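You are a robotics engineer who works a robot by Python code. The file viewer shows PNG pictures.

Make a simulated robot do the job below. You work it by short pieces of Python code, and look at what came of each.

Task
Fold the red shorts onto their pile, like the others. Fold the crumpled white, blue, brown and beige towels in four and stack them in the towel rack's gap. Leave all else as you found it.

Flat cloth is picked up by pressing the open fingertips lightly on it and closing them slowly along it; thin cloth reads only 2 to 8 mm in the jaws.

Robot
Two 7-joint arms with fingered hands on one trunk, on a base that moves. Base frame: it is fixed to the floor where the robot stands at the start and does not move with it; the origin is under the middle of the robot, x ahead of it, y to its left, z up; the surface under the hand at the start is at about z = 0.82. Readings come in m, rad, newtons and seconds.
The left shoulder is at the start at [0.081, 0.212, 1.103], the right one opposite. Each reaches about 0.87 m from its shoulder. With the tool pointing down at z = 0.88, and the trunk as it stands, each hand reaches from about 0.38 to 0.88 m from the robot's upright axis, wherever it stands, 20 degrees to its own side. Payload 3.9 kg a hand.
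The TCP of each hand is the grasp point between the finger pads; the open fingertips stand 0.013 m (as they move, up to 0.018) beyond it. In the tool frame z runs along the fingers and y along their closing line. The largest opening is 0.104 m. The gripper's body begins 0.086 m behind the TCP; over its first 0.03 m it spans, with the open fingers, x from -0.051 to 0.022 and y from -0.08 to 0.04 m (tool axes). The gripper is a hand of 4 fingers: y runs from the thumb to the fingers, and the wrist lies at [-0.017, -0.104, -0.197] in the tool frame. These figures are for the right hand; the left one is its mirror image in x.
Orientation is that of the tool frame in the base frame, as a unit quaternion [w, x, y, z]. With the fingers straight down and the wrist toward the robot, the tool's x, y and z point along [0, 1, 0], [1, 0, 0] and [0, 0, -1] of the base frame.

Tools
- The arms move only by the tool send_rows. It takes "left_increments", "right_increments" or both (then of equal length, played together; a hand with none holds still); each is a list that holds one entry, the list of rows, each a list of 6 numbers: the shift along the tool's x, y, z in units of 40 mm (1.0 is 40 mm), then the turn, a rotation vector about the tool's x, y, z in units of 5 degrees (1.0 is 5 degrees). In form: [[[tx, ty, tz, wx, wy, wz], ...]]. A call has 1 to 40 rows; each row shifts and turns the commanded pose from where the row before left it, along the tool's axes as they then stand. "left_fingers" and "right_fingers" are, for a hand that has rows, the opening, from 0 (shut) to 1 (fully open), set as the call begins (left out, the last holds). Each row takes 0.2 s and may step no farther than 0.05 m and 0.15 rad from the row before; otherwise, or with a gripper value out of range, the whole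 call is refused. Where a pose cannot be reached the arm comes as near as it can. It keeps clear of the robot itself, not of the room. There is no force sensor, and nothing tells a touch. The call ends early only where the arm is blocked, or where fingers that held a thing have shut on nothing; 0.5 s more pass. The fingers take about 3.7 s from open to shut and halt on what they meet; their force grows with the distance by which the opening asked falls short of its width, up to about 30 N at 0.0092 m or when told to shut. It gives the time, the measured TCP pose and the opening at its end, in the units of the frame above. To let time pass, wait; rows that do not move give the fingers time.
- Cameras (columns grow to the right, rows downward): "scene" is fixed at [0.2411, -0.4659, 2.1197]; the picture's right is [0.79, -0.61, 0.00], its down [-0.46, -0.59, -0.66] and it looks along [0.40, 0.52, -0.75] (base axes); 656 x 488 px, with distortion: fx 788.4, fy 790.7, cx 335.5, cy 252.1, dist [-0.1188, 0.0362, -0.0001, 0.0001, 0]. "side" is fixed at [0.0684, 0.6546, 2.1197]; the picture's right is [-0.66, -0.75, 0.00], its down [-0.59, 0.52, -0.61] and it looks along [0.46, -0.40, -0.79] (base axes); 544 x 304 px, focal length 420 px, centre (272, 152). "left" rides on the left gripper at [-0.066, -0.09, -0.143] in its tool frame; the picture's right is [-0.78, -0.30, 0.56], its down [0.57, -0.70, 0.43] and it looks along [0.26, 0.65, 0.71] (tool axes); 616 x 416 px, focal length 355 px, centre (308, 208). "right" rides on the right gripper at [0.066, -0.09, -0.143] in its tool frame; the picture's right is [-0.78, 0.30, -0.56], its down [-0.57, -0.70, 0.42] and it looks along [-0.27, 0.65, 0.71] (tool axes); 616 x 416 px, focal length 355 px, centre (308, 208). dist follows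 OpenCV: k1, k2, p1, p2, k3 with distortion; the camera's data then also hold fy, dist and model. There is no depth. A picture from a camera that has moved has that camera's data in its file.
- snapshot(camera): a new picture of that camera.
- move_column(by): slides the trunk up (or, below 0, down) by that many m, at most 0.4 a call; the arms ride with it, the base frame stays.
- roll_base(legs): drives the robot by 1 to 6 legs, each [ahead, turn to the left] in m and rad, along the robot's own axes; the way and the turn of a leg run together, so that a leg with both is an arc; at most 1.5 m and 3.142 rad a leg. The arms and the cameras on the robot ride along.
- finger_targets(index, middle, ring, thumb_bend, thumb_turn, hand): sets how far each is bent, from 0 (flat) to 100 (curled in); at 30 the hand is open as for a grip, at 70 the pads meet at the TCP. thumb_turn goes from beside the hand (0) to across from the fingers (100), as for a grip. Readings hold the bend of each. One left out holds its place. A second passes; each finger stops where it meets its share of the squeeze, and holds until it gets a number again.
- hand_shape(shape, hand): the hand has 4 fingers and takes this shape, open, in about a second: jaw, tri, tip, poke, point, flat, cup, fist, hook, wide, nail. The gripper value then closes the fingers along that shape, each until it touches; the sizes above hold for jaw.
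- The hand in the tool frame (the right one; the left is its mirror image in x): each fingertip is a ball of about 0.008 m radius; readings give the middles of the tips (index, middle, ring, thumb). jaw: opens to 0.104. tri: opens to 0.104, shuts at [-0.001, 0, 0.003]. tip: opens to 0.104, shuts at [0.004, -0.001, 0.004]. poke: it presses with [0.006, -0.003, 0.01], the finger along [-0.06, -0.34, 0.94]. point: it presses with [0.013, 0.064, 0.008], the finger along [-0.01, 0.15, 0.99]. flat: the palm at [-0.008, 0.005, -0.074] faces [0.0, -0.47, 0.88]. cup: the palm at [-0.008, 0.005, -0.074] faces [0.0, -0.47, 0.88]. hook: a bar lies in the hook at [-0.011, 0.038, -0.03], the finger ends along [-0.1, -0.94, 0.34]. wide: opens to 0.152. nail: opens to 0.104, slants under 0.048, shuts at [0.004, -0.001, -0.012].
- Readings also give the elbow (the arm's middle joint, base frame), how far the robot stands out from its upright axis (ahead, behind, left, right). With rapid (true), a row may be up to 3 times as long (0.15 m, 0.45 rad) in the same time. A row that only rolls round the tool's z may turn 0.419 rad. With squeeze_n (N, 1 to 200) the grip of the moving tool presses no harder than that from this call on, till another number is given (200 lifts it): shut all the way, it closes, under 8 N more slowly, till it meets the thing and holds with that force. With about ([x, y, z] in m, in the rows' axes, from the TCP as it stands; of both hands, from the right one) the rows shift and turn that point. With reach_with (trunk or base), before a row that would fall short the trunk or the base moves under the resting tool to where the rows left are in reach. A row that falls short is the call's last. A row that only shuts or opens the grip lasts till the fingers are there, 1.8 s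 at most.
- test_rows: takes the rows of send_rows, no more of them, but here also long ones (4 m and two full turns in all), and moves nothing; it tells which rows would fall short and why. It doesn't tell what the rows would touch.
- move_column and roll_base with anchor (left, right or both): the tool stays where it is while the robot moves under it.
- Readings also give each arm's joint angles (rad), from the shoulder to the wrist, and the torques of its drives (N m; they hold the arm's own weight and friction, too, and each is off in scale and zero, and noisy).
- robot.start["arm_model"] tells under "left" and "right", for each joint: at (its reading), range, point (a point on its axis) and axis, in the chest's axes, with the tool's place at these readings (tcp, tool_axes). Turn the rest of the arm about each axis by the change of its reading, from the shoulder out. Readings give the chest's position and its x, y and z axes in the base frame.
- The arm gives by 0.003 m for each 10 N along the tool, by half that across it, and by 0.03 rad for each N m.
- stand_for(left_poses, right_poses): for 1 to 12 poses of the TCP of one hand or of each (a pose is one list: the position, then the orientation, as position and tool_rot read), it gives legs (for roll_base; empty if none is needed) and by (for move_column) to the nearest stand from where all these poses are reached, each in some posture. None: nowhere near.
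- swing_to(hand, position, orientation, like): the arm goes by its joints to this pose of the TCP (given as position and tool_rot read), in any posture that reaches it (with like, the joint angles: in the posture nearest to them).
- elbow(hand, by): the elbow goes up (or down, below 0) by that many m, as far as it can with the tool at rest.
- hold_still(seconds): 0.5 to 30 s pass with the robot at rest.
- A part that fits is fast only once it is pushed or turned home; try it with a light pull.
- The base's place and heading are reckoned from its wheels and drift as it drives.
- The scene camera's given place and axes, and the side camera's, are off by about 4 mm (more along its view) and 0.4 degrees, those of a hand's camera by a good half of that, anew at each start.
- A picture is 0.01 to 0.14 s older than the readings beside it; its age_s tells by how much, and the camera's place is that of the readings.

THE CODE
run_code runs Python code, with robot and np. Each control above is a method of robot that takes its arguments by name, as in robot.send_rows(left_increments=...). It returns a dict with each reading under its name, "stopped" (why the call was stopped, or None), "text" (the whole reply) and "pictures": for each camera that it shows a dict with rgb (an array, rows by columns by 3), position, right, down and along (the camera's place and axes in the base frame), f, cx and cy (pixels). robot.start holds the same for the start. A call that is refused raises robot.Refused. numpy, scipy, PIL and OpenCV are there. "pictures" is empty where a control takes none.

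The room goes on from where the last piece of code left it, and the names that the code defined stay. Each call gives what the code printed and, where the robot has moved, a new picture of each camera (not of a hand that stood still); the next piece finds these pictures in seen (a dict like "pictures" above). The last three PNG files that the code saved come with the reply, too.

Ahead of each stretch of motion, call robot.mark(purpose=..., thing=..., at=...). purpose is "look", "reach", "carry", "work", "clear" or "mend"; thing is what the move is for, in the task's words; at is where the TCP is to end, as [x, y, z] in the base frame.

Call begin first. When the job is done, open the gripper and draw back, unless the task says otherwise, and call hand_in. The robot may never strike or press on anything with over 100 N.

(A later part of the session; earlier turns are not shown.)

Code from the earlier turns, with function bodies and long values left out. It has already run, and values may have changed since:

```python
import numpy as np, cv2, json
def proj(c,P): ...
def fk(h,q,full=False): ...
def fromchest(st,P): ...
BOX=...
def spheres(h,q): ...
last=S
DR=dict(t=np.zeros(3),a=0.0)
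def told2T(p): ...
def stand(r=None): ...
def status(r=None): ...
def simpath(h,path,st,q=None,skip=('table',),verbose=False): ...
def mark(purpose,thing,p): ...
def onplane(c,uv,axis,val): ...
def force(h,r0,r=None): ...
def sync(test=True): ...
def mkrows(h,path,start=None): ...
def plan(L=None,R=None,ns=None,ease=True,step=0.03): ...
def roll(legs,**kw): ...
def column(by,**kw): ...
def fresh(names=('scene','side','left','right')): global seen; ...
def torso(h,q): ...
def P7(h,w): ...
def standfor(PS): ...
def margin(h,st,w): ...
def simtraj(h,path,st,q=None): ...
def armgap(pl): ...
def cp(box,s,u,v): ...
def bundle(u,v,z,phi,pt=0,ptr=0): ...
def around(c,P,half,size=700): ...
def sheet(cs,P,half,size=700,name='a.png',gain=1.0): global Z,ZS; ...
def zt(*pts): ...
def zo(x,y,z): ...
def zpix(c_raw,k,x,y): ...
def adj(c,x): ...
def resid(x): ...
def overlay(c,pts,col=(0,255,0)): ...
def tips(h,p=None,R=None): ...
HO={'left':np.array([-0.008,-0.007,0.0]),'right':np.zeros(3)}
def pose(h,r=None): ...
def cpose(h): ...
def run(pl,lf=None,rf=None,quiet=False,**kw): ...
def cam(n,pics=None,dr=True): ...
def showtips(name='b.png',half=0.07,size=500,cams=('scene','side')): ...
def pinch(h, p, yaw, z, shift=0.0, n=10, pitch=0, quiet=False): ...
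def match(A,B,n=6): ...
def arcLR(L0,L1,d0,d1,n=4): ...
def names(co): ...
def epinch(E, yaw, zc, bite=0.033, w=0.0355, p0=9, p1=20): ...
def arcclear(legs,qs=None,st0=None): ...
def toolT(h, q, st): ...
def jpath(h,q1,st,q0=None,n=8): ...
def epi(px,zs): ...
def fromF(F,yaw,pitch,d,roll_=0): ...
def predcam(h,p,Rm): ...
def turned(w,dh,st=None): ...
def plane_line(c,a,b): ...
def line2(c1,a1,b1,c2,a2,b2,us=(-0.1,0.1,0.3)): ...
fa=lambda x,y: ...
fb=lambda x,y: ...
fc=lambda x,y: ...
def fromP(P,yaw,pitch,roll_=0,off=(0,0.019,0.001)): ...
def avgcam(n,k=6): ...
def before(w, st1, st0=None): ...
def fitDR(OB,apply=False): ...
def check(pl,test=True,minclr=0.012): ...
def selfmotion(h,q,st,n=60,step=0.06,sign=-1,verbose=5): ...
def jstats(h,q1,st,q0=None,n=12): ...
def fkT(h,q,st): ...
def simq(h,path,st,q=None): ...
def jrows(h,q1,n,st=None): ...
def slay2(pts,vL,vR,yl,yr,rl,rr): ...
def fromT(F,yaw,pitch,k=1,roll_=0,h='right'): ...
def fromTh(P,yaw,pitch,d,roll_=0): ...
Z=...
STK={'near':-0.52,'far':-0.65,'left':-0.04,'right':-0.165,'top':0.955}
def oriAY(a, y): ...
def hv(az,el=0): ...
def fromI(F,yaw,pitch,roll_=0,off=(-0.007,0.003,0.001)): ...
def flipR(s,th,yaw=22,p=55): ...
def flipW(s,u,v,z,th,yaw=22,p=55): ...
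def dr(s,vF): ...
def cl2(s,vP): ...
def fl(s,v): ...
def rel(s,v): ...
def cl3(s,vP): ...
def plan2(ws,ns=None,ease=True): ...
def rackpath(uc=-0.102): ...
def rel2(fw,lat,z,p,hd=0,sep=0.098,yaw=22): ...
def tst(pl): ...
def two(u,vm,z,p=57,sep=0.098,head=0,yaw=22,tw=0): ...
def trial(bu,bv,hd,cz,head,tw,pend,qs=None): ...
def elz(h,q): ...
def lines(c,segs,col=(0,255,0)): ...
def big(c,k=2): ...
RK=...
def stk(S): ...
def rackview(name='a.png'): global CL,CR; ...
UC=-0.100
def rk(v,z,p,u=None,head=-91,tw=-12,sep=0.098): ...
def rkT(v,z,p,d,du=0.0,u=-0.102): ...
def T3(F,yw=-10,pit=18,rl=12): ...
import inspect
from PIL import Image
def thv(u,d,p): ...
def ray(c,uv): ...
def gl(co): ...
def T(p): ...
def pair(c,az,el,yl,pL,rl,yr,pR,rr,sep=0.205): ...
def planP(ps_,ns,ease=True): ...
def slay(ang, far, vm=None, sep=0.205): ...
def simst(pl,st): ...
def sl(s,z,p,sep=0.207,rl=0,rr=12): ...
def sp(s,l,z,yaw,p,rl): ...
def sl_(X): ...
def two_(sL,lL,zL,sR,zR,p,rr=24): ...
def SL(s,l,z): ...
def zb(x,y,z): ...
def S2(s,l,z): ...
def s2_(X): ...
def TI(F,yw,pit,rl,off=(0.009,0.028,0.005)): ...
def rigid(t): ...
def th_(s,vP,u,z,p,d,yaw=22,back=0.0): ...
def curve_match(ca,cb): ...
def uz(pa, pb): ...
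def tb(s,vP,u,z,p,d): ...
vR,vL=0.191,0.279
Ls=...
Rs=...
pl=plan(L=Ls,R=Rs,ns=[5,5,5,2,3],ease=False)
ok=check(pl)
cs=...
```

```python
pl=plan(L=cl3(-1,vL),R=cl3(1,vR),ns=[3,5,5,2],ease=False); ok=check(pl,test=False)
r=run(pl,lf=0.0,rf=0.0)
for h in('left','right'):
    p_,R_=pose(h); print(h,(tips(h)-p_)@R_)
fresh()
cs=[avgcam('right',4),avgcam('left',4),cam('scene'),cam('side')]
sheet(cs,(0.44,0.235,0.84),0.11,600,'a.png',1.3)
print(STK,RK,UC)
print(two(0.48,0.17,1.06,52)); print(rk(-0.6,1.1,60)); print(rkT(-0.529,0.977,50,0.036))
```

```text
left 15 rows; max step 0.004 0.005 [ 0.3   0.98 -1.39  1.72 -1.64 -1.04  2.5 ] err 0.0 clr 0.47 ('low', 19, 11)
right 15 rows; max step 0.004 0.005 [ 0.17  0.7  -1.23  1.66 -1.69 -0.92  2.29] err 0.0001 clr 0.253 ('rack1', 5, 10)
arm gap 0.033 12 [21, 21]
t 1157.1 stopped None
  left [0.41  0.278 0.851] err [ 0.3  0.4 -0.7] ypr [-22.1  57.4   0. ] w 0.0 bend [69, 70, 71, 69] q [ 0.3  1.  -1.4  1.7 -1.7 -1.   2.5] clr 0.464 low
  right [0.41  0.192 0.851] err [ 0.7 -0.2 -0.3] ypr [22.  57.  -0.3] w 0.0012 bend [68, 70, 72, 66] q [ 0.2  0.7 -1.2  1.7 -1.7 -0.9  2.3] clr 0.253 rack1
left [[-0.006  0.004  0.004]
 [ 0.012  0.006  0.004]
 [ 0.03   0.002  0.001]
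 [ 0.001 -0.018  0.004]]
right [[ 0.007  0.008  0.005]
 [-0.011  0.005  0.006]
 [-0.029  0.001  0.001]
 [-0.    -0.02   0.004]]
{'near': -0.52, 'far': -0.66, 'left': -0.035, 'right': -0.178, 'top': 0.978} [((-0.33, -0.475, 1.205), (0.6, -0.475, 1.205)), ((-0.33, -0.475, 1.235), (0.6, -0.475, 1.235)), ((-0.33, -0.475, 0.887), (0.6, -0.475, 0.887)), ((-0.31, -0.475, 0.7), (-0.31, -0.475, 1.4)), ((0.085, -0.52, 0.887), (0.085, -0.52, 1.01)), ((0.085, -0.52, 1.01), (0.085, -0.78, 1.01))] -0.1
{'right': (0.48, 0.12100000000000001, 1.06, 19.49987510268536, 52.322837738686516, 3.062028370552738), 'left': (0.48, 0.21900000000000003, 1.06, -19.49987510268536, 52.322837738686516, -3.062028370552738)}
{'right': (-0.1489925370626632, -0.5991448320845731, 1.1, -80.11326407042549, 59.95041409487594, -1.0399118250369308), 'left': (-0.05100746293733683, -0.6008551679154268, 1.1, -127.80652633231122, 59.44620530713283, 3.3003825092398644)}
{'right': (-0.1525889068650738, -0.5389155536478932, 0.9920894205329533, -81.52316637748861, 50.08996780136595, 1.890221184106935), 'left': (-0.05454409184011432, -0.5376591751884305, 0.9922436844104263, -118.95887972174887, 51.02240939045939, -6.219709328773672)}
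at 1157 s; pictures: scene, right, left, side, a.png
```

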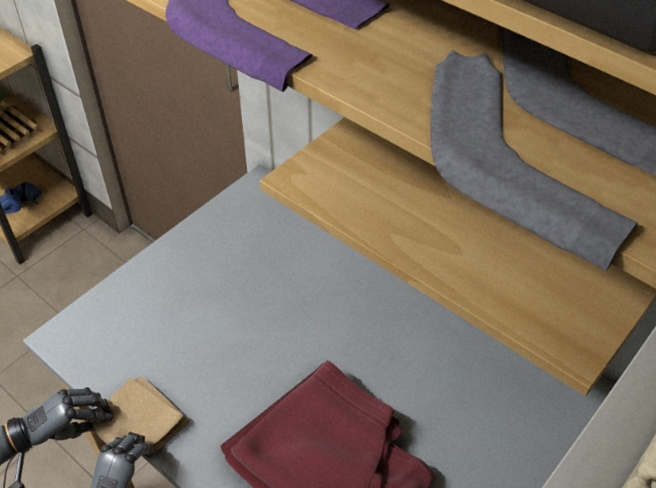

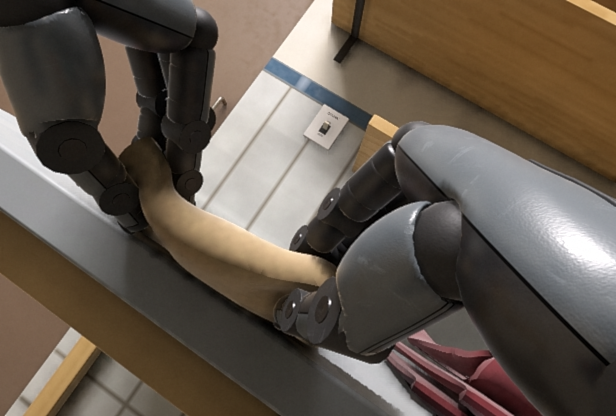

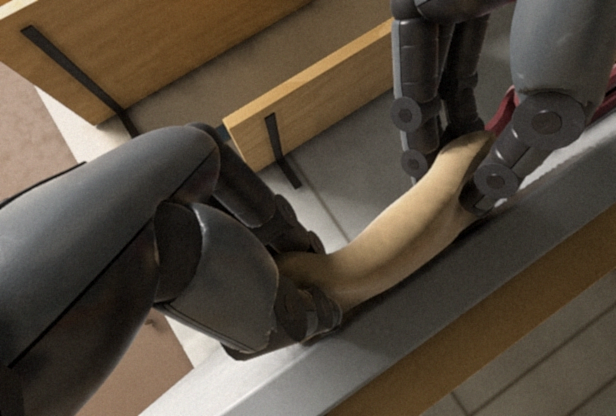

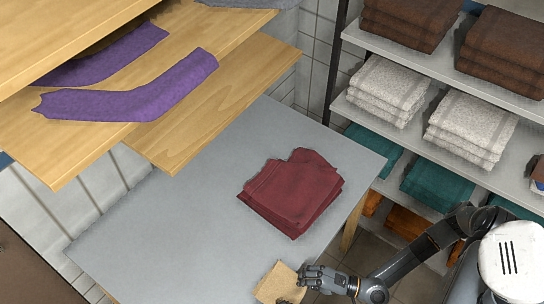

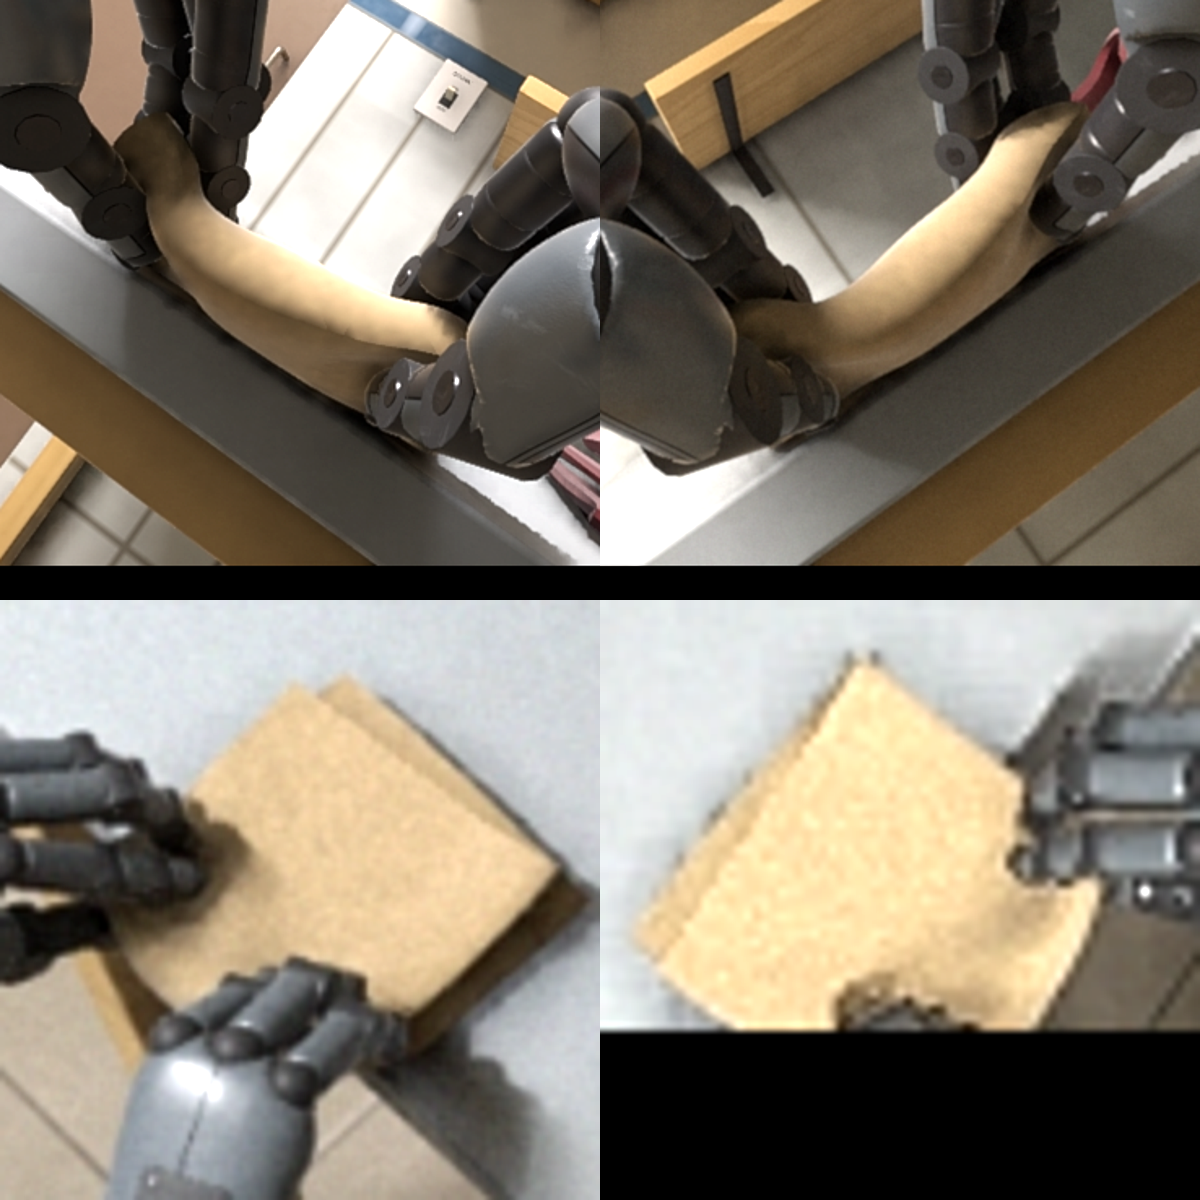

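```python
ws=[two(0.422,0.235,0.895,56,0.094),two(0.45,0.225,0.975,54,0.098),two(0.48,0.17,1.10,54,0.098)]
pl=plan2(ws,[4,5,8]); ok=check(pl)
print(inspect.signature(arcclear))
if ok:
    mark('carry','beige towel',(-0.15,-0.548,1.01))
    r=run(pl)
    fresh()
    cs=[cam('right'),cam('left'),cam('scene'),cam('side')]
    sheet(cs,(0.49,0.17,1.05),0.11,600,'a.png',1.2)
    print({k:v for k,v in last.items() if 'elbow' in k})
```

```text
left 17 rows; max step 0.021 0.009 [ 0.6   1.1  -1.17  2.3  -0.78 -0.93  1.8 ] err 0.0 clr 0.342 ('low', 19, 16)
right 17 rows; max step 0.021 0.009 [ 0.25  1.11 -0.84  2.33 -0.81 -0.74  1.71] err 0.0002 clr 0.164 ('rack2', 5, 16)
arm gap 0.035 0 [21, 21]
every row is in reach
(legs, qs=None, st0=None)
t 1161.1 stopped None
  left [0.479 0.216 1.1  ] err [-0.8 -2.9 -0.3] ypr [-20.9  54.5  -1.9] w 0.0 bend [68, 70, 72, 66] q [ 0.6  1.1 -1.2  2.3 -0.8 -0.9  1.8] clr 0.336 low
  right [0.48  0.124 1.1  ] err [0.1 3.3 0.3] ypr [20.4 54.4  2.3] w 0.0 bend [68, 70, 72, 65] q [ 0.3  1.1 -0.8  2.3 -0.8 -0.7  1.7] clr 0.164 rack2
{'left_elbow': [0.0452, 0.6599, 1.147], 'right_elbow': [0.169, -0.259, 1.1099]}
at 1162 s; pictures: scene, right, left, side, a.png
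```

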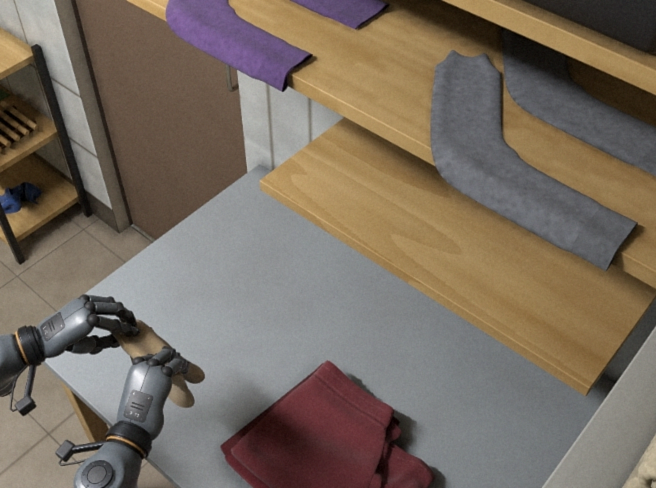

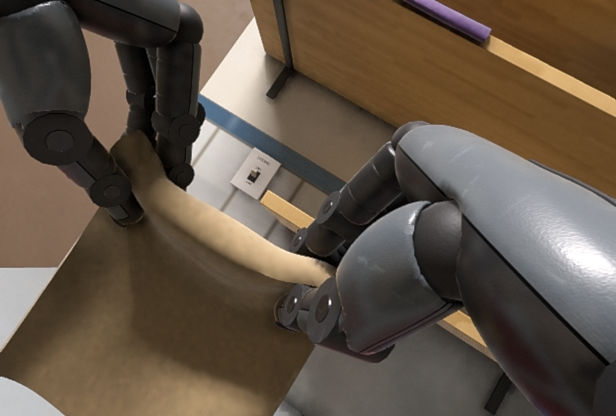

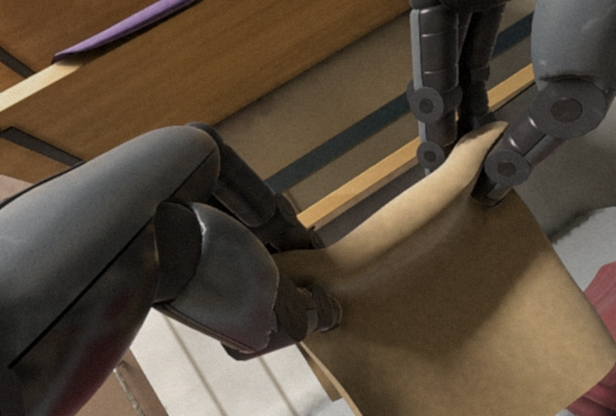

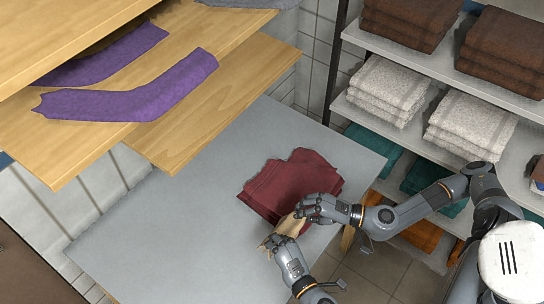

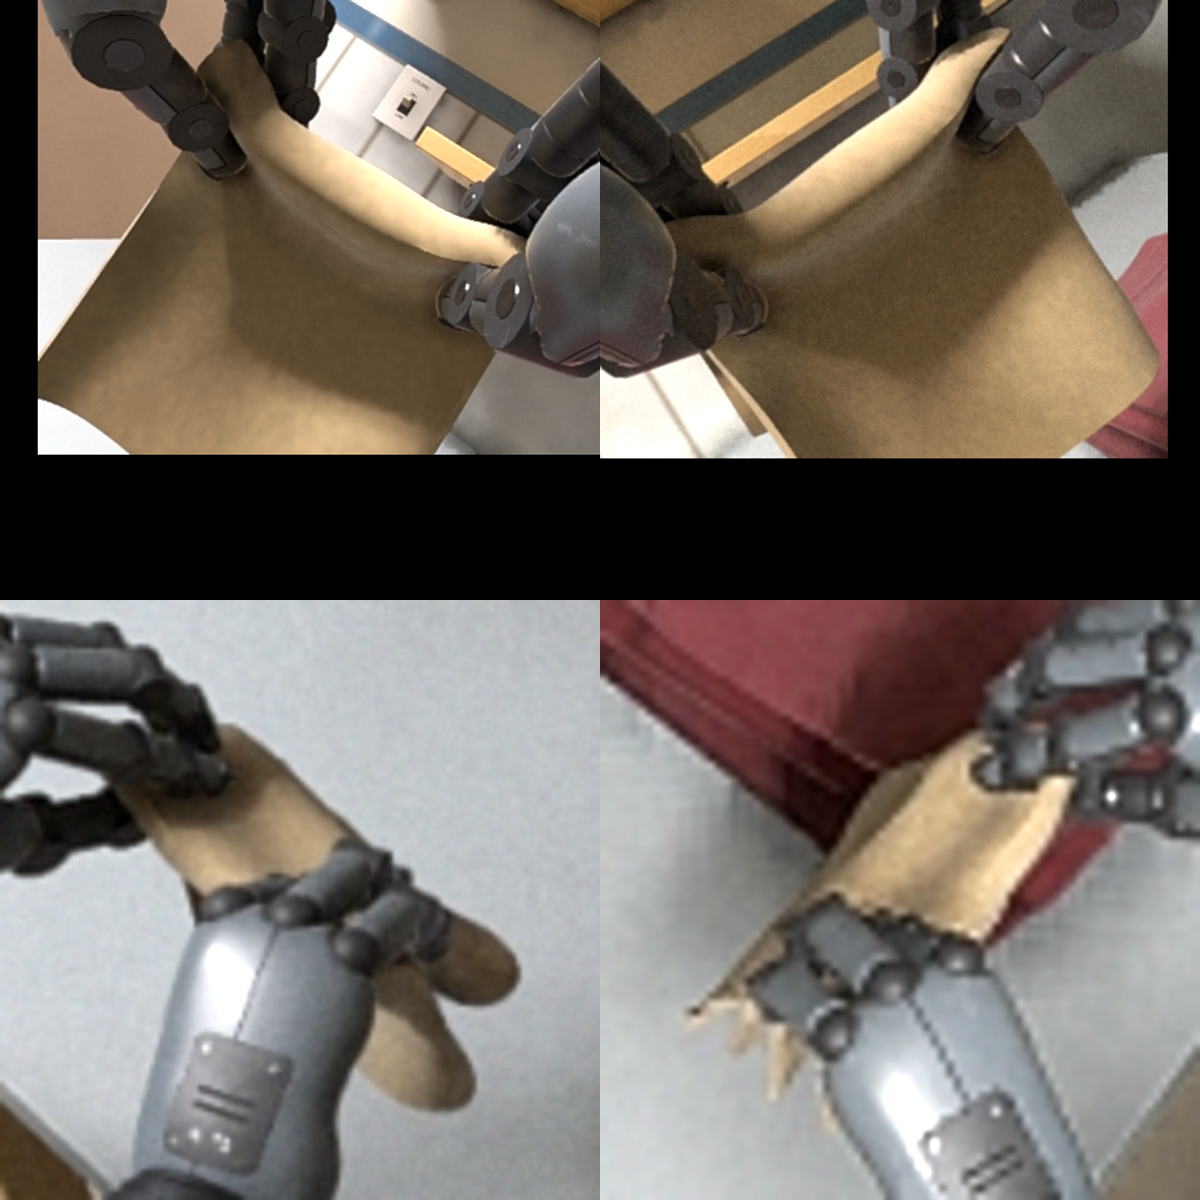

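```python
legs=[[0.0,np.radians(-88.5)],[0.04,0.0]]
print(arcclear(legs))
print(DR)
```

```text
({'left': (0.105, 'rack2', 19, -88), 'right': (0.106, 'rack2', 19, -88)}, array([ -0.034,   0.148, -87.865,   1.247]))
{'t': array([0.004, 0.01 , 0.   ]), 'a': np.float64(0.8292956955744821)}
at 1162 s; pictures: none, as the robot has not moved
```

```python
r=roll(legs)
HO['left']=np.array((-0.004,0.008,-0.002))
sync()
status()
fresh()
rackview()
```

```text
t 1168.2 stopped None stand [ -0.034   0.149 -88.009   1.247] out [0.55, 0.24, 0.52, 0.54]
  left [ 0.006 -0.38   1.1  ] ypr [-109.    54.2   -2.5] w 0.0 bend [68.0, 70.0, 72.0, 66.0, 100.0] q [ 0.63  1.13 -1.18  2.28 -0.77 -0.9   1.84] clr (np.float64(0.105), 'rack2', 19)
  right [-0.087 -0.367  1.101] ypr [-68.1  54.5   2. ] w 0.0 bend [68.0, 69.0, 72.0, 66.0, 100.0] q [ 0.26  1.11 -0.85  2.33 -0.82 -0.74  1.72] clr (np.float64(0.108), 'rack2', 19)
t 1168.2 stopped None stand [ -0.034   0.149 -88.009   1.247] out [0.55, 0.24, 0.52, 0.54]
  left [ 0.01  -0.365  1.098] ypr [-109.    54.2   -2.5] w 0.0 bend [68.0, 70.0, 72.0, 66.0, 100.0] q [ 0.63  1.13 -1.18  2.28 -0.77 -0.9   1.84] clr (np.float64(0.105), 'rack2', 19)
  right [-0.087 -0.367  1.101] ypr [-68.1  54.5   2. ] w 0.0 bend [68.0, 69.0, 72.0, 66.0, 100.0] q [ 0.26  1.11 -0.85  2.33 -0.82 -0.74  1.72] clr (np.float64(0.108), 'rack2', 19)
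at 1170 s; pictures: scene, right, left, side, a.png
```

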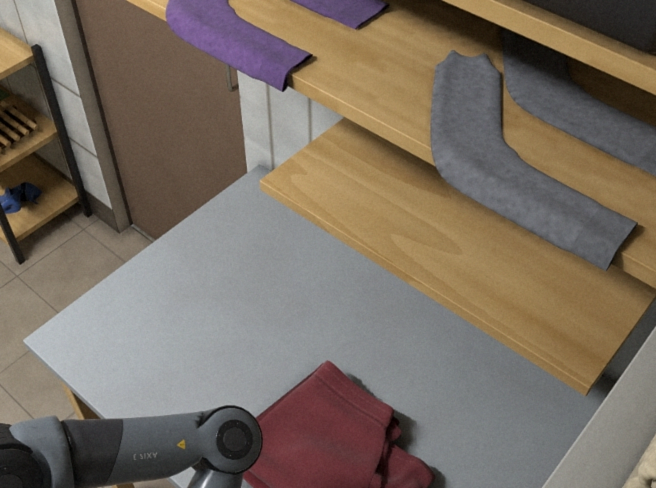

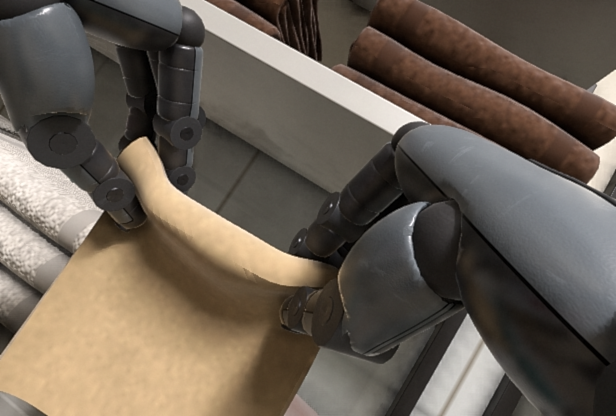

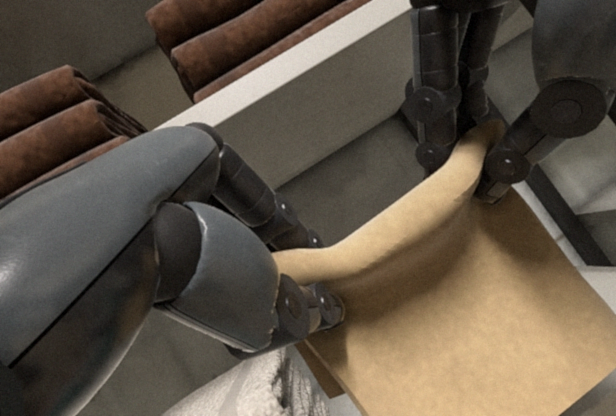

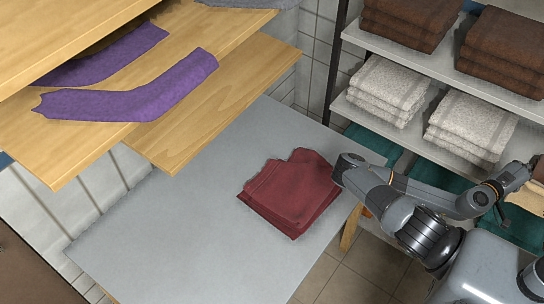

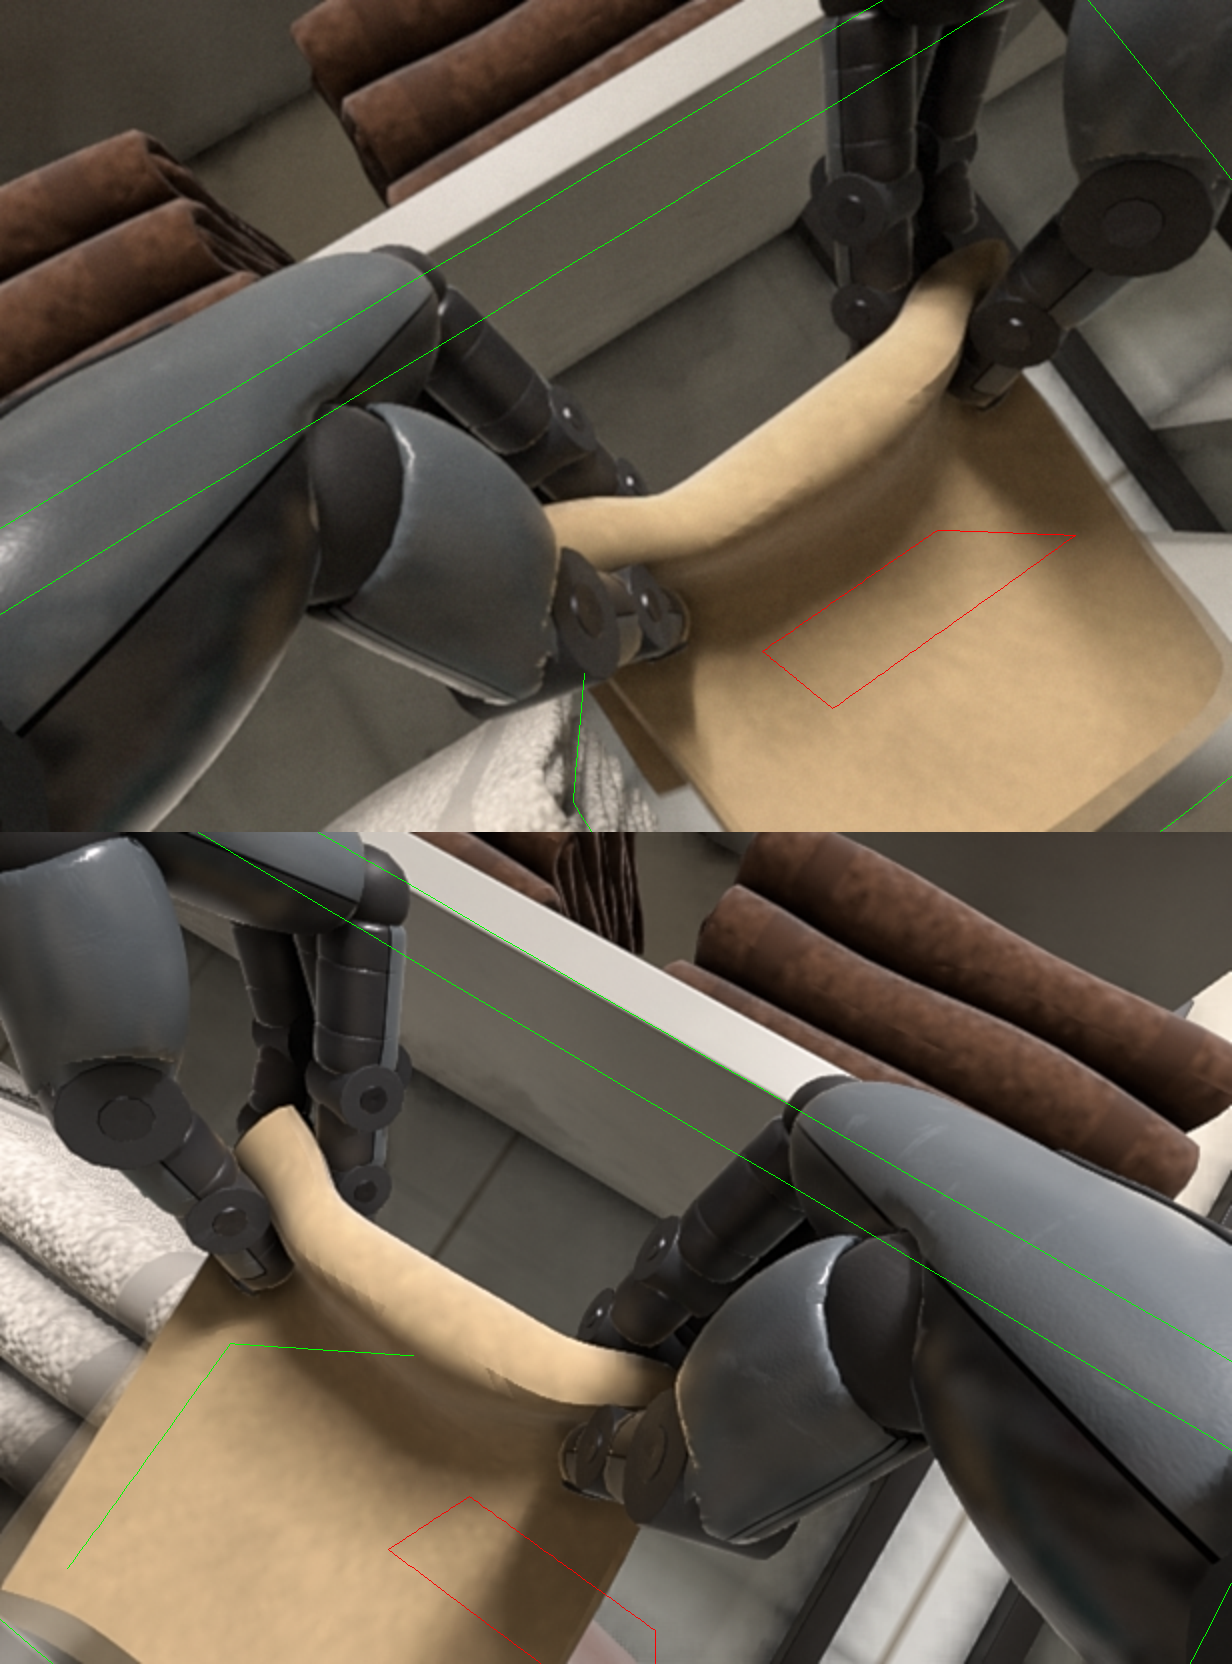

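```python
from PIL import ImageDraw
c_=avgcam('side',6)
k_=7
im=Image.fromarray(c_['rgb'][120:260,430:544]).resize((114*k_,140*k_),Image.BICUBIC); d_=ImageDraw.Draw(im)
def dot(P_,col):
    x_,y_=np.array(proj(c_,P_)).ravel(); x_=(x_+0.5-430)*k_; y_=(y_+0.5-120)*k_; d_.ellipse([x_-5,y_-5,x_+5,y_+5],outline=col,width=2)
for P_ in tips('left'): dot(P_,'red')
for P_ in tips('right'): dot(P_,'yellow')
p_,R_=pose('left'); dot(p_+R_@np.array((0.017,-0.104,-0.197)),'cyan'); dot(p_+R_@np.array((-0.066,-0.09,-0.143)),'cyan')
for P_ in [(STK['left'],STK['near'],0.975),(STK['left'],STK['far'],0.96),(STK['left'],STK['near'],0.89)]: dot(np.array(P_),'lime')
im.save('a.png')
```

```text
at 1170 s; pictures: a.png
```

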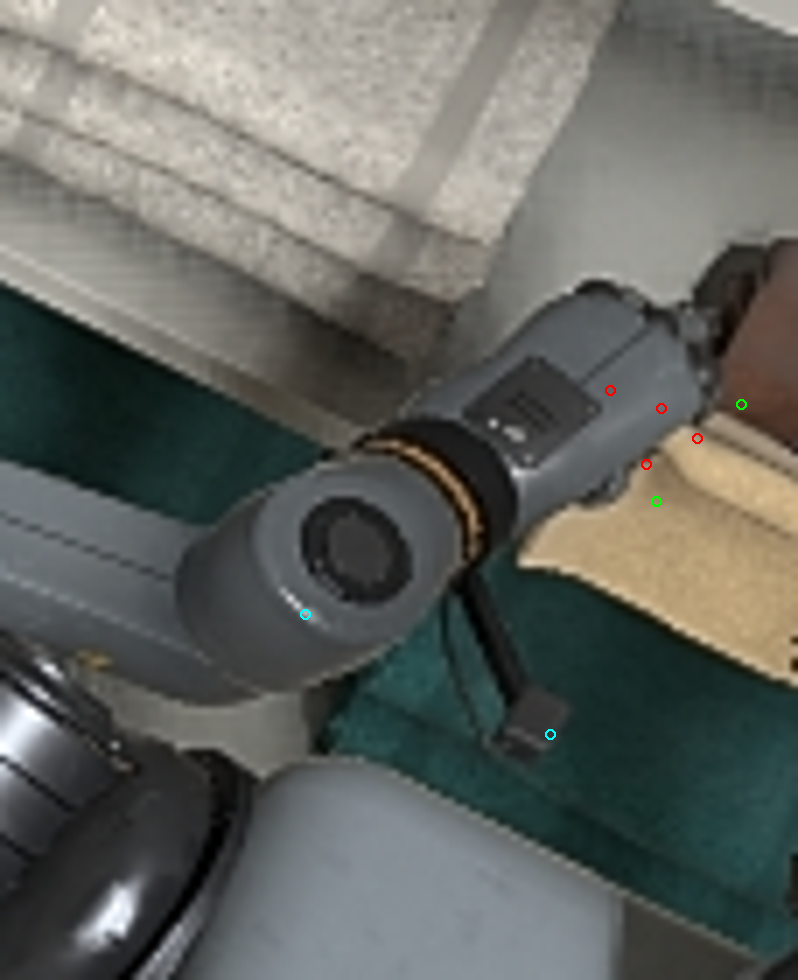

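```python
fresh()
cs=[avgcam('right',3),avgcam('left',3),avgcam('side',3)]
sheet(cs,(-0.035,-0.385,1.03),0.13,700,'a.png',1.2)
```

```text
at 1170 s; pictures: a.png
```

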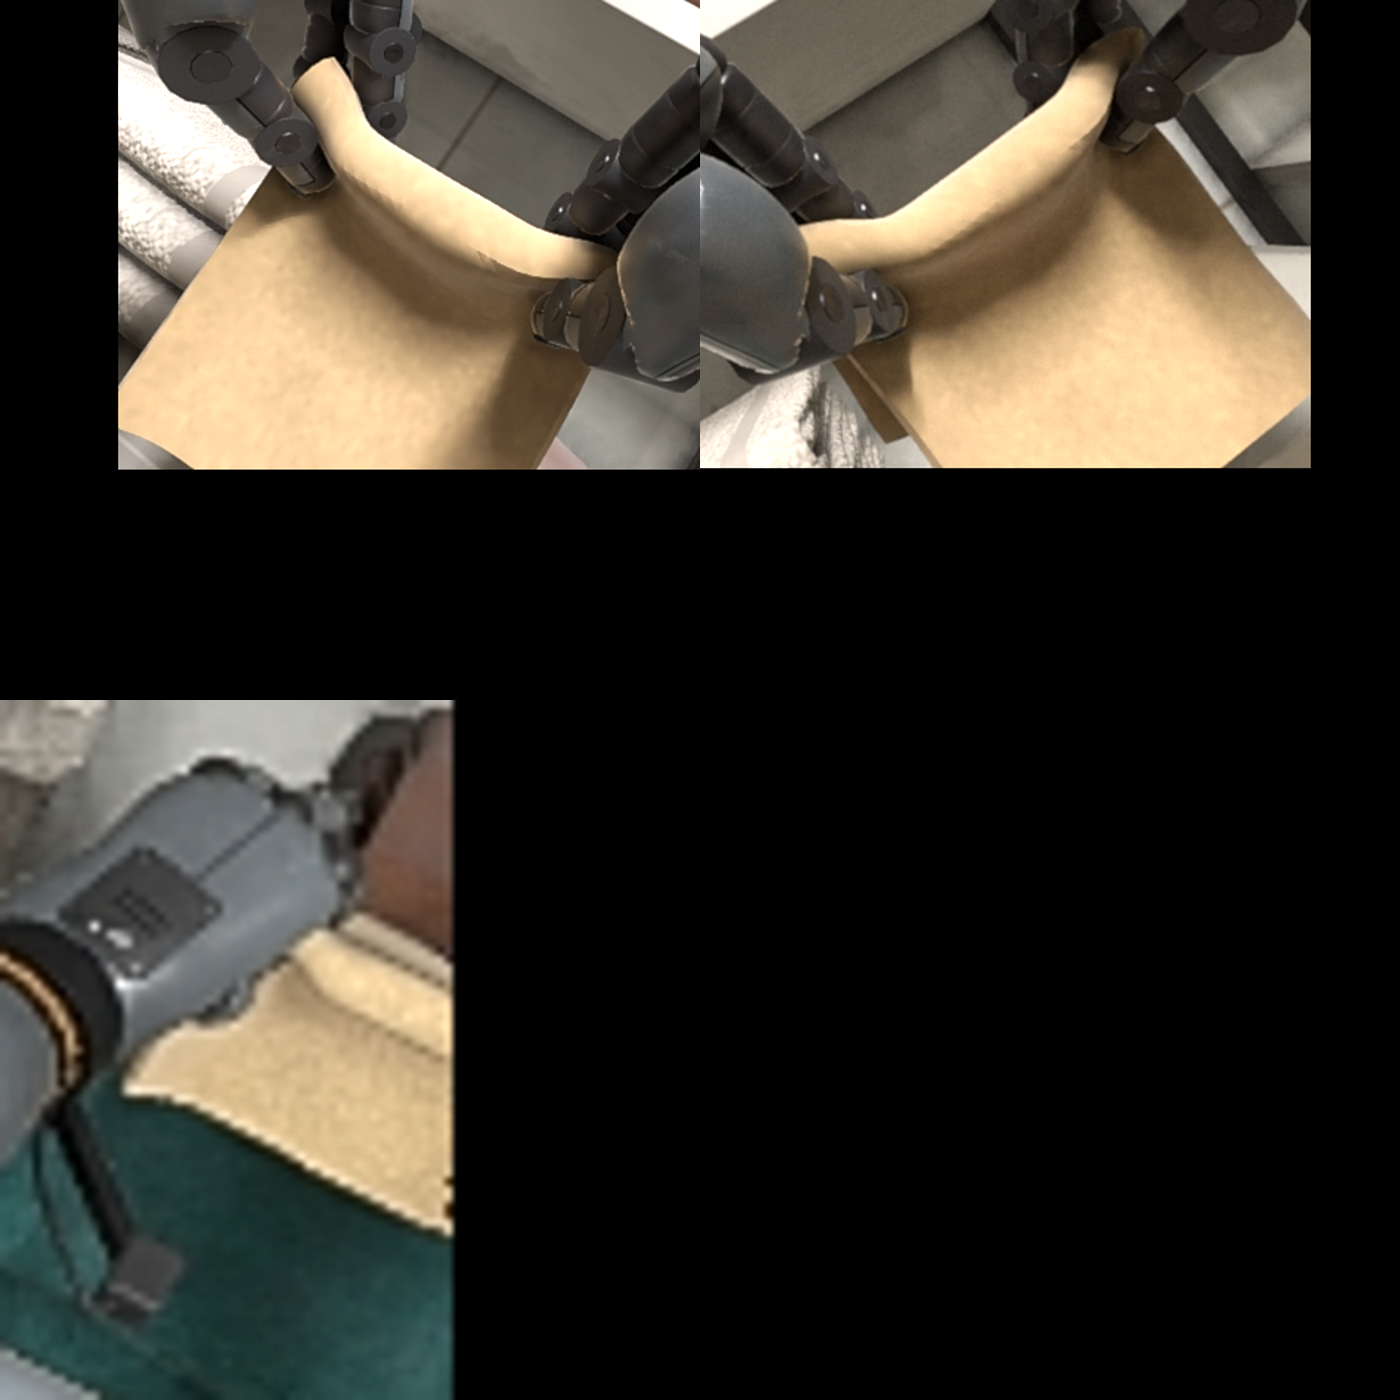

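```python
print('L1 left corner',zt((112,428),(124,1090)))
curve_match([(150,442),(190,466)],[(124,1090),(190,1105),(260,1140),(350,1190),(450,1235)])
curve_match([(1305,397),(1230,463)],[(124,1090),(190,1105),(260,1140),(350,1190),(450,1235)])
print('L4 corner',[onplane(Z[1],(190,443),0,u_) for u_ in (0.02,0.03)])
print(pose('left')[0],pose('right')[0])
```

```text
L1 left corner (array([ 0.02 , -0.38 ,  0.963]), array([0.001, 0.001]))
(150, 442) [ 156. 1097.] [ 0.009 -0.386  0.962] 0.0001
(190, 466) [ 197. 1109.] [-0.006 -0.393  0.96 ] 0.0
(1305, 397) [ 450. 1235.] [-0.1   -0.382  0.969] 0.003
(1230, 463) [ 364. 1196.] [-0.071 -0.396  0.954] 0.0001
L4 corner [array([ 0.02 , -0.282,  1.073]), array([ 0.03 , -0.362,  1.045])]
[ 0.01  -0.365  1.098] [-0.087 -0.367  1.101]
at 1170 s; pictures: none, as the robot has not moved
```

```python
UB=-0.105
def rb(v,z,p,tw=-12,u=UB,head=-91): return rk(v,z,p,u,head,tw,0.0955)
IN=[rb(-0.405,1.122,62,-7,-0.085),rb(-0.50,1.13,68,-12),rb(-0.60,1.13,69,-13),rb(-0.656,1.122,66,-14)]
DN=[rb(-0.650,1.106,61,-14),rb(-0.642,1.094,58,-14),rb(-0.624,1.084,57,-13),rb(-0.601,1.064,56,-12),rb(-0.576,1.043,55,-11),rb(-0.557,1.023,53,-10),rb(-0.551,1.011,51,-10)]
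pl=plan2(IN,[6,6,6,5]); ok=check(pl)
pl=plan2(IN+DN,[6,6,6,5,2,2,2,3,3,3,2]); check(pl,test=False)
print(BOX.keys())
print({k_:v_ for k_,v_ in BOX.items() if 'rack' in k_ or 'post' in k_})
```

```text
left 23 rows; max step 0.018 0.041 [ 1.49  0.57 -1.78  0.83 -1.58 -0.6   2.97] err 0.1313 clr 0.013 ('rack2', 19, 10)
right 23 rows; max step 0.018 0.043 [ 0.76  0.7  -0.79  1.25 -1.18 -0.53  2.15] err 0.0002 clr 0.016 ('rack2', 19, 12)
arm gap 0.044 13 [21, 21]
every row is in reach
left 40 rows; max step 0.018 0.047 [ 1.02  0.72 -1.35  1.31 -1.29 -0.41  2.68] err 0.1451 clr 0.012 ('rack2', 19, 18)
right 40 rows; max step 0.018 0.047 [ 0.48  0.84 -0.84  1.63 -0.88 -0.57  1.9 ] err 0.0002 clr 0.016 ('rack2', 19, 12)
arm gap 0.044 39 [21, 21]
dict_keys(['table', 'low', 'sock', 'top', 'wall', 'rack1', 'rack2', 'rack3', 'post', 'post2', 'stackW', 'stackB'])
{'rack1': ((-0.33, -0.9, 0.858), (0.76, -0.478, 0.889)), 'rack2': ((-0.33, -0.9, 1.228), (0.75, -0.462, 1.262)), 'rack3': ((-0.33, -0.9, 1.56), (0.75, -0.475, 1.61)), 'post': ((0.73, -0.52, 0), (0.79, -0.465, 2)), 'post2': ((-0.37, -0.52, 0), (-0.3, -0.465, 2))}
at 1170 s; pictures: scene, side
```

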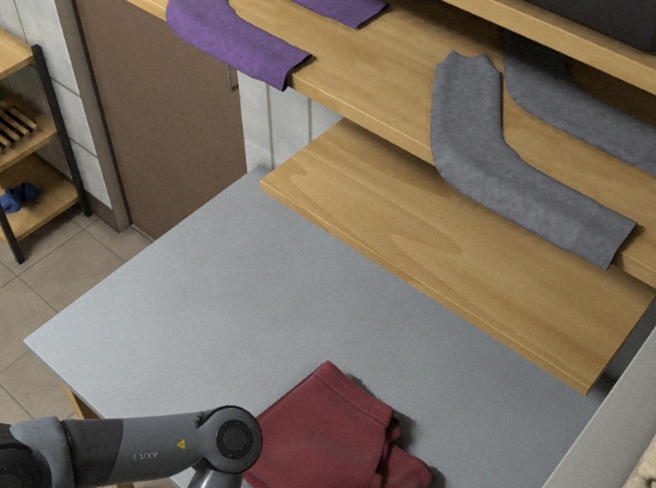

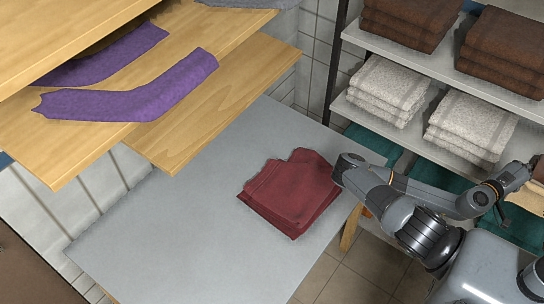

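```python
st0=stand()
allb=[k_ for k_ in BOX]
def rep(pl):
    for h in pl:
        q_,em,wr=simpath(h,pl[h],st0)[:3]
        wp_=simpath(h,pl[h],st0,skip=tuple(k_ for k_ in allb if k_!='post2'))[2]
        ws_=simpath(h,pl[h],st0,skip=tuple(k_ for k_ in allb if k_!='stackW'))[2]
        print('  ',h,np.round(q_,2),'err',round(float(em),4),'clr',wr,'post',wp_,'W',ws_)
for tw_,dp in ((-14,0),(-8,0),(-2,0),(-8,-5),(-14,-5)):
    IN=[rb(-0.405,1.12,62+dp,tw_*0.5,-0.085),rb(-0.50,1.127,68+dp,tw_),rb(-0.60,1.127,68+dp,tw_),rb(-0.656,1.12,65+dp,tw_)]
    print(tw_,dp); rep(plan2(IN,[6,6,6,5]))
```

```text
-14 0
   left [ 1.5   0.57 -1.78  0.83 -1.58 -0.59  2.97] err 0.1353 clr (np.float64(0.014), 'rack2', 11, 22) post (np.float64(0.24), 'post2', 20, 17) W (np.float64(0.064), 'stackW', 15, 22)
   right [ 0.77  0.7  -0.8   1.26 -1.14 -0.53  2.12] err 0.0002 clr (np.float64(0.019), 'rack2', 19, 12) post (np.float64(0.025), 'post2', 13, 22) W (np.float64(0.183), 'stackW', 21, 22)
-8 0
   left [ 1.31  0.57 -1.44  0.89 -1.59 -0.47  2.97] err 0.0418 clr (np.float64(0.016), 'rack2', 19, 11) post (np.float64(0.237), 'post2', 20, 11) W (np.float64(0.054), 'stackW', 13, 18)
   right [ 0.77  0.74 -0.77  1.23 -1.36 -0.39  2.36] err 0.0002 clr (np.float64(-0.009), 'post2', 13, 22) post (np.float64(-0.009), 'post2', 13, 22) W (np.float64(0.2), 'stackW', 21, 22)
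-2 0
   left [ 1.17  0.52 -1.21  0.93 -1.46 -0.43  2.75] err 0.0 clr (np.float64(0.017), 'rack2', 19, 11) post (np.float64(0.226), 'post2', 21, 20) W (np.float64(0.039), 'stackW', 13, 20)
   right [ 0.83  0.82 -0.81  1.19 -1.68 -0.31  2.77] err 0.0002 clr (np.float64(-0.043), 'post2', 13, 22) post (np.float64(-0.043), 'post2', 13, 22) W (np.float64(0.218), 'stackW', 21, 22)
-8 -5
   left [ 1.31  0.59 -1.39  0.92 -1.58 -0.36  2.97] err 0.0436 clr (np.float64(0.014), 'rack2', 19, 10) post (np.float64(0.237), 'post2', 20, 11) W (np.float64(0.063), 'stackW', 13, 18)
   right [ 0.75  0.73 -0.74  1.27 -1.06 -0.35  2.06] err 0.0002 clr (np.float64(0.006), 'post2', 13, 22) post (np.float64(0.006), 'post2', 13, 22) W (np.float64(0.207), 'stackW', 21, 22)
-14 -5
   left [ 1.54  0.59 -1.8   0.86 -1.58 -0.5   2.97] err 0.1588 clr (np.float64(0.0), 'rack2', 11, 22) post (np.float64(0.24), 'post2', 20, 17) W (np.float64(0.076), 'stackW', 21, 22)
   right [ 0.78  0.71 -0.81  1.31 -0.9  -0.52  1.92] err 0.0002 clr (np.float64(0.016), 'rack2', 19, 11) post (np.float64(0.036), 'post2', 12, 22) W (np.float64(0.19), 'stackW', 21, 22)
at 1170 s; pictures: none, as the robot has not moved
```

```python
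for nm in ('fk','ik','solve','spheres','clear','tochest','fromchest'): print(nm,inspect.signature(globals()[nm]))
print([k_ for k_ in last if 'joint' in k_])
qL=np.array(last['left_joint_angles'] if 'left_joint_angles' in last else last[[k_ for k_ in last if 'left' in k_ and 'joint' in k_][0]])
o_=fk('left',qL); print(type(o_),[np.shape(x_) for x_ in o_])
```

```text
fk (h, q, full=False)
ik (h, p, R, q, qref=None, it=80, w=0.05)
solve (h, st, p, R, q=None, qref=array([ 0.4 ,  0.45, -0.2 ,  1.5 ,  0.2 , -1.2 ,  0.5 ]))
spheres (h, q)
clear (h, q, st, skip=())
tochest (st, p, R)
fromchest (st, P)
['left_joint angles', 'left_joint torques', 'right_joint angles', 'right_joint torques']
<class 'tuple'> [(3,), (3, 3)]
at 1170 s; pictures: none, as the robot has not moved
```

```python
from scipy.spatial.transform import Rotation as Rot
def nullstep(h,q,step):
    p0,Ra=fk(h,q); J=np.zeros((6,7))
    for i in range(7):
        dq=q.copy(); dq[i]+=1e-5; p1,Rb=fk(h,dq); J[:3,i]=(p1-p0)/1e-5; J[3:,i]=Rot.from_matrix(Rb@Ra.T).as_rotvec()/1e-5
    nv=np.linalg.svd(J)[2][-1]
    if nv[2]<0: nv=-nv
    return q+step*nv
sp_=spheres('left',qL); print(type(sp_),len(sp_), np.shape(sp_[0]))
def sph(h,q):
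    s_=spheres(h,q)
    P_=np.array([x_[0] for x_ in s_]) if len(s_)>2 else np.array(s_[0])
    return np.array(fromchest(st0,P_))
S_=sph('left',qL); el=told2T(last['left_elbow']); ie=int(np.argmin(np.linalg.norm(S_-el,axis=1))); print(ie,S_[ie],el)
IN=[rb(-0.405,1.12,62,-7,-0.085),rb(-0.50,1.127,67,-13),rb(-0.60,1.127,67,-14),rb(-0.656,1.12,64,-14)]
pl=plan2(IN,[6,6,6,5])
q_=qL.copy()
for n_ in range(5):
    for _ in range(10): q_=nullstep('left',q_,0.025)
    qe,em,wr=simpath('left',pl['left'],st0,q=q_.copy())[:3]
    print(np.round(q_,2),'elbow',np.round(sph('left',q_)[ie],3),'-> end',np.round(qe,2),round(float(em),4),wr,np.round(sph('left',qe)[ie],3))
```

```text
<class 'numpy.ndarray'> 23 (4,)
Traceback (most recent call last):
  File "code552", line 14, in <module>
    S_=sph('left',qL); el=told2T(last['left_elbow']); ie=int(np.argmin(np.linalg.norm(S_-el,axis=1))); print(ie,S_[ie],el)
  File "code552", line 13, in sph
    return np.array(fromchest(st0,P_))
                    ~~~~~~~~~^^^^^^^^
  File "code5", line 38, in fromchest
    return P@Rb.T+np.array([st[0],st[1],st[3]])
           ~^~~~~
ValueError: matmul: Input operand 1 has a mismatch in its core dimension 0, with gufunc signature (n?,k),(k,m?)->(n?,m?) (size 3 is different from 23)
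at 1170 s; pictures: none, as the robot has not moved
```

```python
def sph(h,q): return np.array(fromchest(st0,spheres(h,q)[:,:3]))
S_=sph('left',qL); el=told2T(last['left_elbow']); ie=int(np.argmin(np.linalg.norm(S_-el,axis=1))); print(ie,S_[ie],el)
IN=[rb(-0.405,1.12,62,-7,-0.085),rb(-0.50,1.127,67,-13),rb(-0.60,1.127,67,-14),rb(-0.656,1.12,64,-14)]
pl=plan2(IN,[6,6,6,5])
q_=qL.copy()
for n_ in range(6):
    qe,em,wr=simpath('left',pl['left'],st0,q=q_.copy())[:3]
    print(np.round(q_,2),'elbow',np.round(sph('left',q_)[ie],3),'-> end',np.round(qe,2),round(float(em),4),wr,np.round(sph('left',qe)[ie],3))
    for _ in range(10): q_=nullstep('left',q_,0.025)
```

```text
5 [ 0.431 -0.052  1.148] [ 0.43  -0.052  1.148]
[ 0.63  1.13 -1.18  2.28 -0.77 -0.9   1.84] elbow [ 0.431 -0.052  1.148] -> end [ 1.5   0.57 -1.78  0.84 -1.58 -0.57  2.97] 0.1394 (np.float64(0.012), 'rack2', 11, 22) [ 0.251 -0.216  1.255]
[ 0.48  1.05 -1.05  2.28 -0.77 -0.84  1.73] elbow [ 0.424 -0.033  1.116] -> end [ 1.5   0.57 -1.78  0.84 -1.58 -0.57  2.97] 0.1394 (np.float64(0.012), 'rack2', 11, 22) [ 0.251 -0.216  1.255]
[ 0.35  0.96 -0.93  2.27 -0.76 -0.78  1.59] elbow [ 0.411 -0.013  1.083] -> end [ 1.5   0.57 -1.78  0.84 -1.58 -0.57  2.97] 0.1394 (np.float64(0.012), 'rack2', 11, 22) [ 0.251 -0.216  1.255]
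[ 0.24  0.85 -0.83  2.27 -0.73 -0.72  1.44] elbow [0.392 0.008 1.051] -> end [ 0.85  0.02 -0.16  0.83 -0.98  0.37  1.18] 0.0002 (np.float64(0.015), 'rack2', 19, 11) [ 0.164 -0.156  1.075]
[ 0.15  0.72 -0.75  2.27 -0.7  -0.66  1.27] elbow [0.367 0.029 1.023] -> end [ 0.85  0.08 -0.31  0.85 -0.76  0.31  1.09] 0.0 (np.float64(0.015), 'rack2', 19, 11) [ 0.178 -0.159  1.077]
[ 0.07  0.6  -0.7   2.28 -0.64 -0.62  1.09] elbow [0.339 0.049 0.999] -> end [ 0.86  0.14 -0.42  0.89 -0.54  0.26  0.98] 0.0002 (np.float64(0.015), 'rack2', 19, 11) [ 0.19  -0.161  1.079]
at 1170 s; pictures: none, as the robot has not moved
```

```python
q_=qL.copy()
for _ in range(40): q_=nullstep('left',q_,0.025)
DN=[rb(-0.650,1.106,61,-14),rb(-0.642,1.094,58,-14),rb(-0.624,1.084,57,-13),rb(-0.601,1.064,56,-12),rb(-0.576,1.043,55,-11),rb(-0.557,1.023,53,-10),rb(-0.551,1.011,51,-10)]
OUT=[rkT(-0.542,0.996,50,0.036,0,UB),rkT(-0.527,0.996,49,0.056,0,UB),rkT(-0.503,0.988,48,0.066,0,UB),rkT(-0.47,0.982,47,0.066,0,UB),rkT(-0.42,0.995,46,0.066,0,UB)]
pl=plan2(IN+DN+OUT,[6,6,6,5,2,2,2,3,3,3,2,3,4,3,3,4])
for nm in ('rack2','stackW','rack1','post2'):
    sk=tuple(k_ for k_ in allb if k_!=nm)
    a1=simpath('left',pl['left'],st0,q=q_.copy(),skip=sk); a2=simpath('right',pl['right'],st0,skip=sk)
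    print(nm,'L',a1[2],round(float(a1[1]),4),'R',a2[2],round(float(a2[1]),4))
print(np.round(a1[0],2),np.round(a2[0],2))
```

```text
rack2 L (np.float64(0.015), 'rack2', 19, 11) 0.0002 R (np.float64(0.019), 'rack2', 19, 12) 0.0002
stackW L (np.float64(0.016), 'stackW', 13, 25) 0.0002 R (np.float64(0.184), 'stackW', 21, 22) 0.0002
rack1 L (np.float64(0.095), 'rack1', 13, 33) 0.0002 R (np.float64(0.109), 'rack1', 22, 39) 0.0002
post2 L (np.float64(0.234), 'post2', 20, 48) 0.0002 R (np.float64(0.028), 'post2', 13, 21) 0.0002
[ 0.48  0.68 -0.95  1.84 -0.65 -0.4   1.56] [ 0.31  1.05 -0.88  2.08 -0.7  -0.82  1.74]
at 1170 s; pictures: none, as the robot has not moved
```

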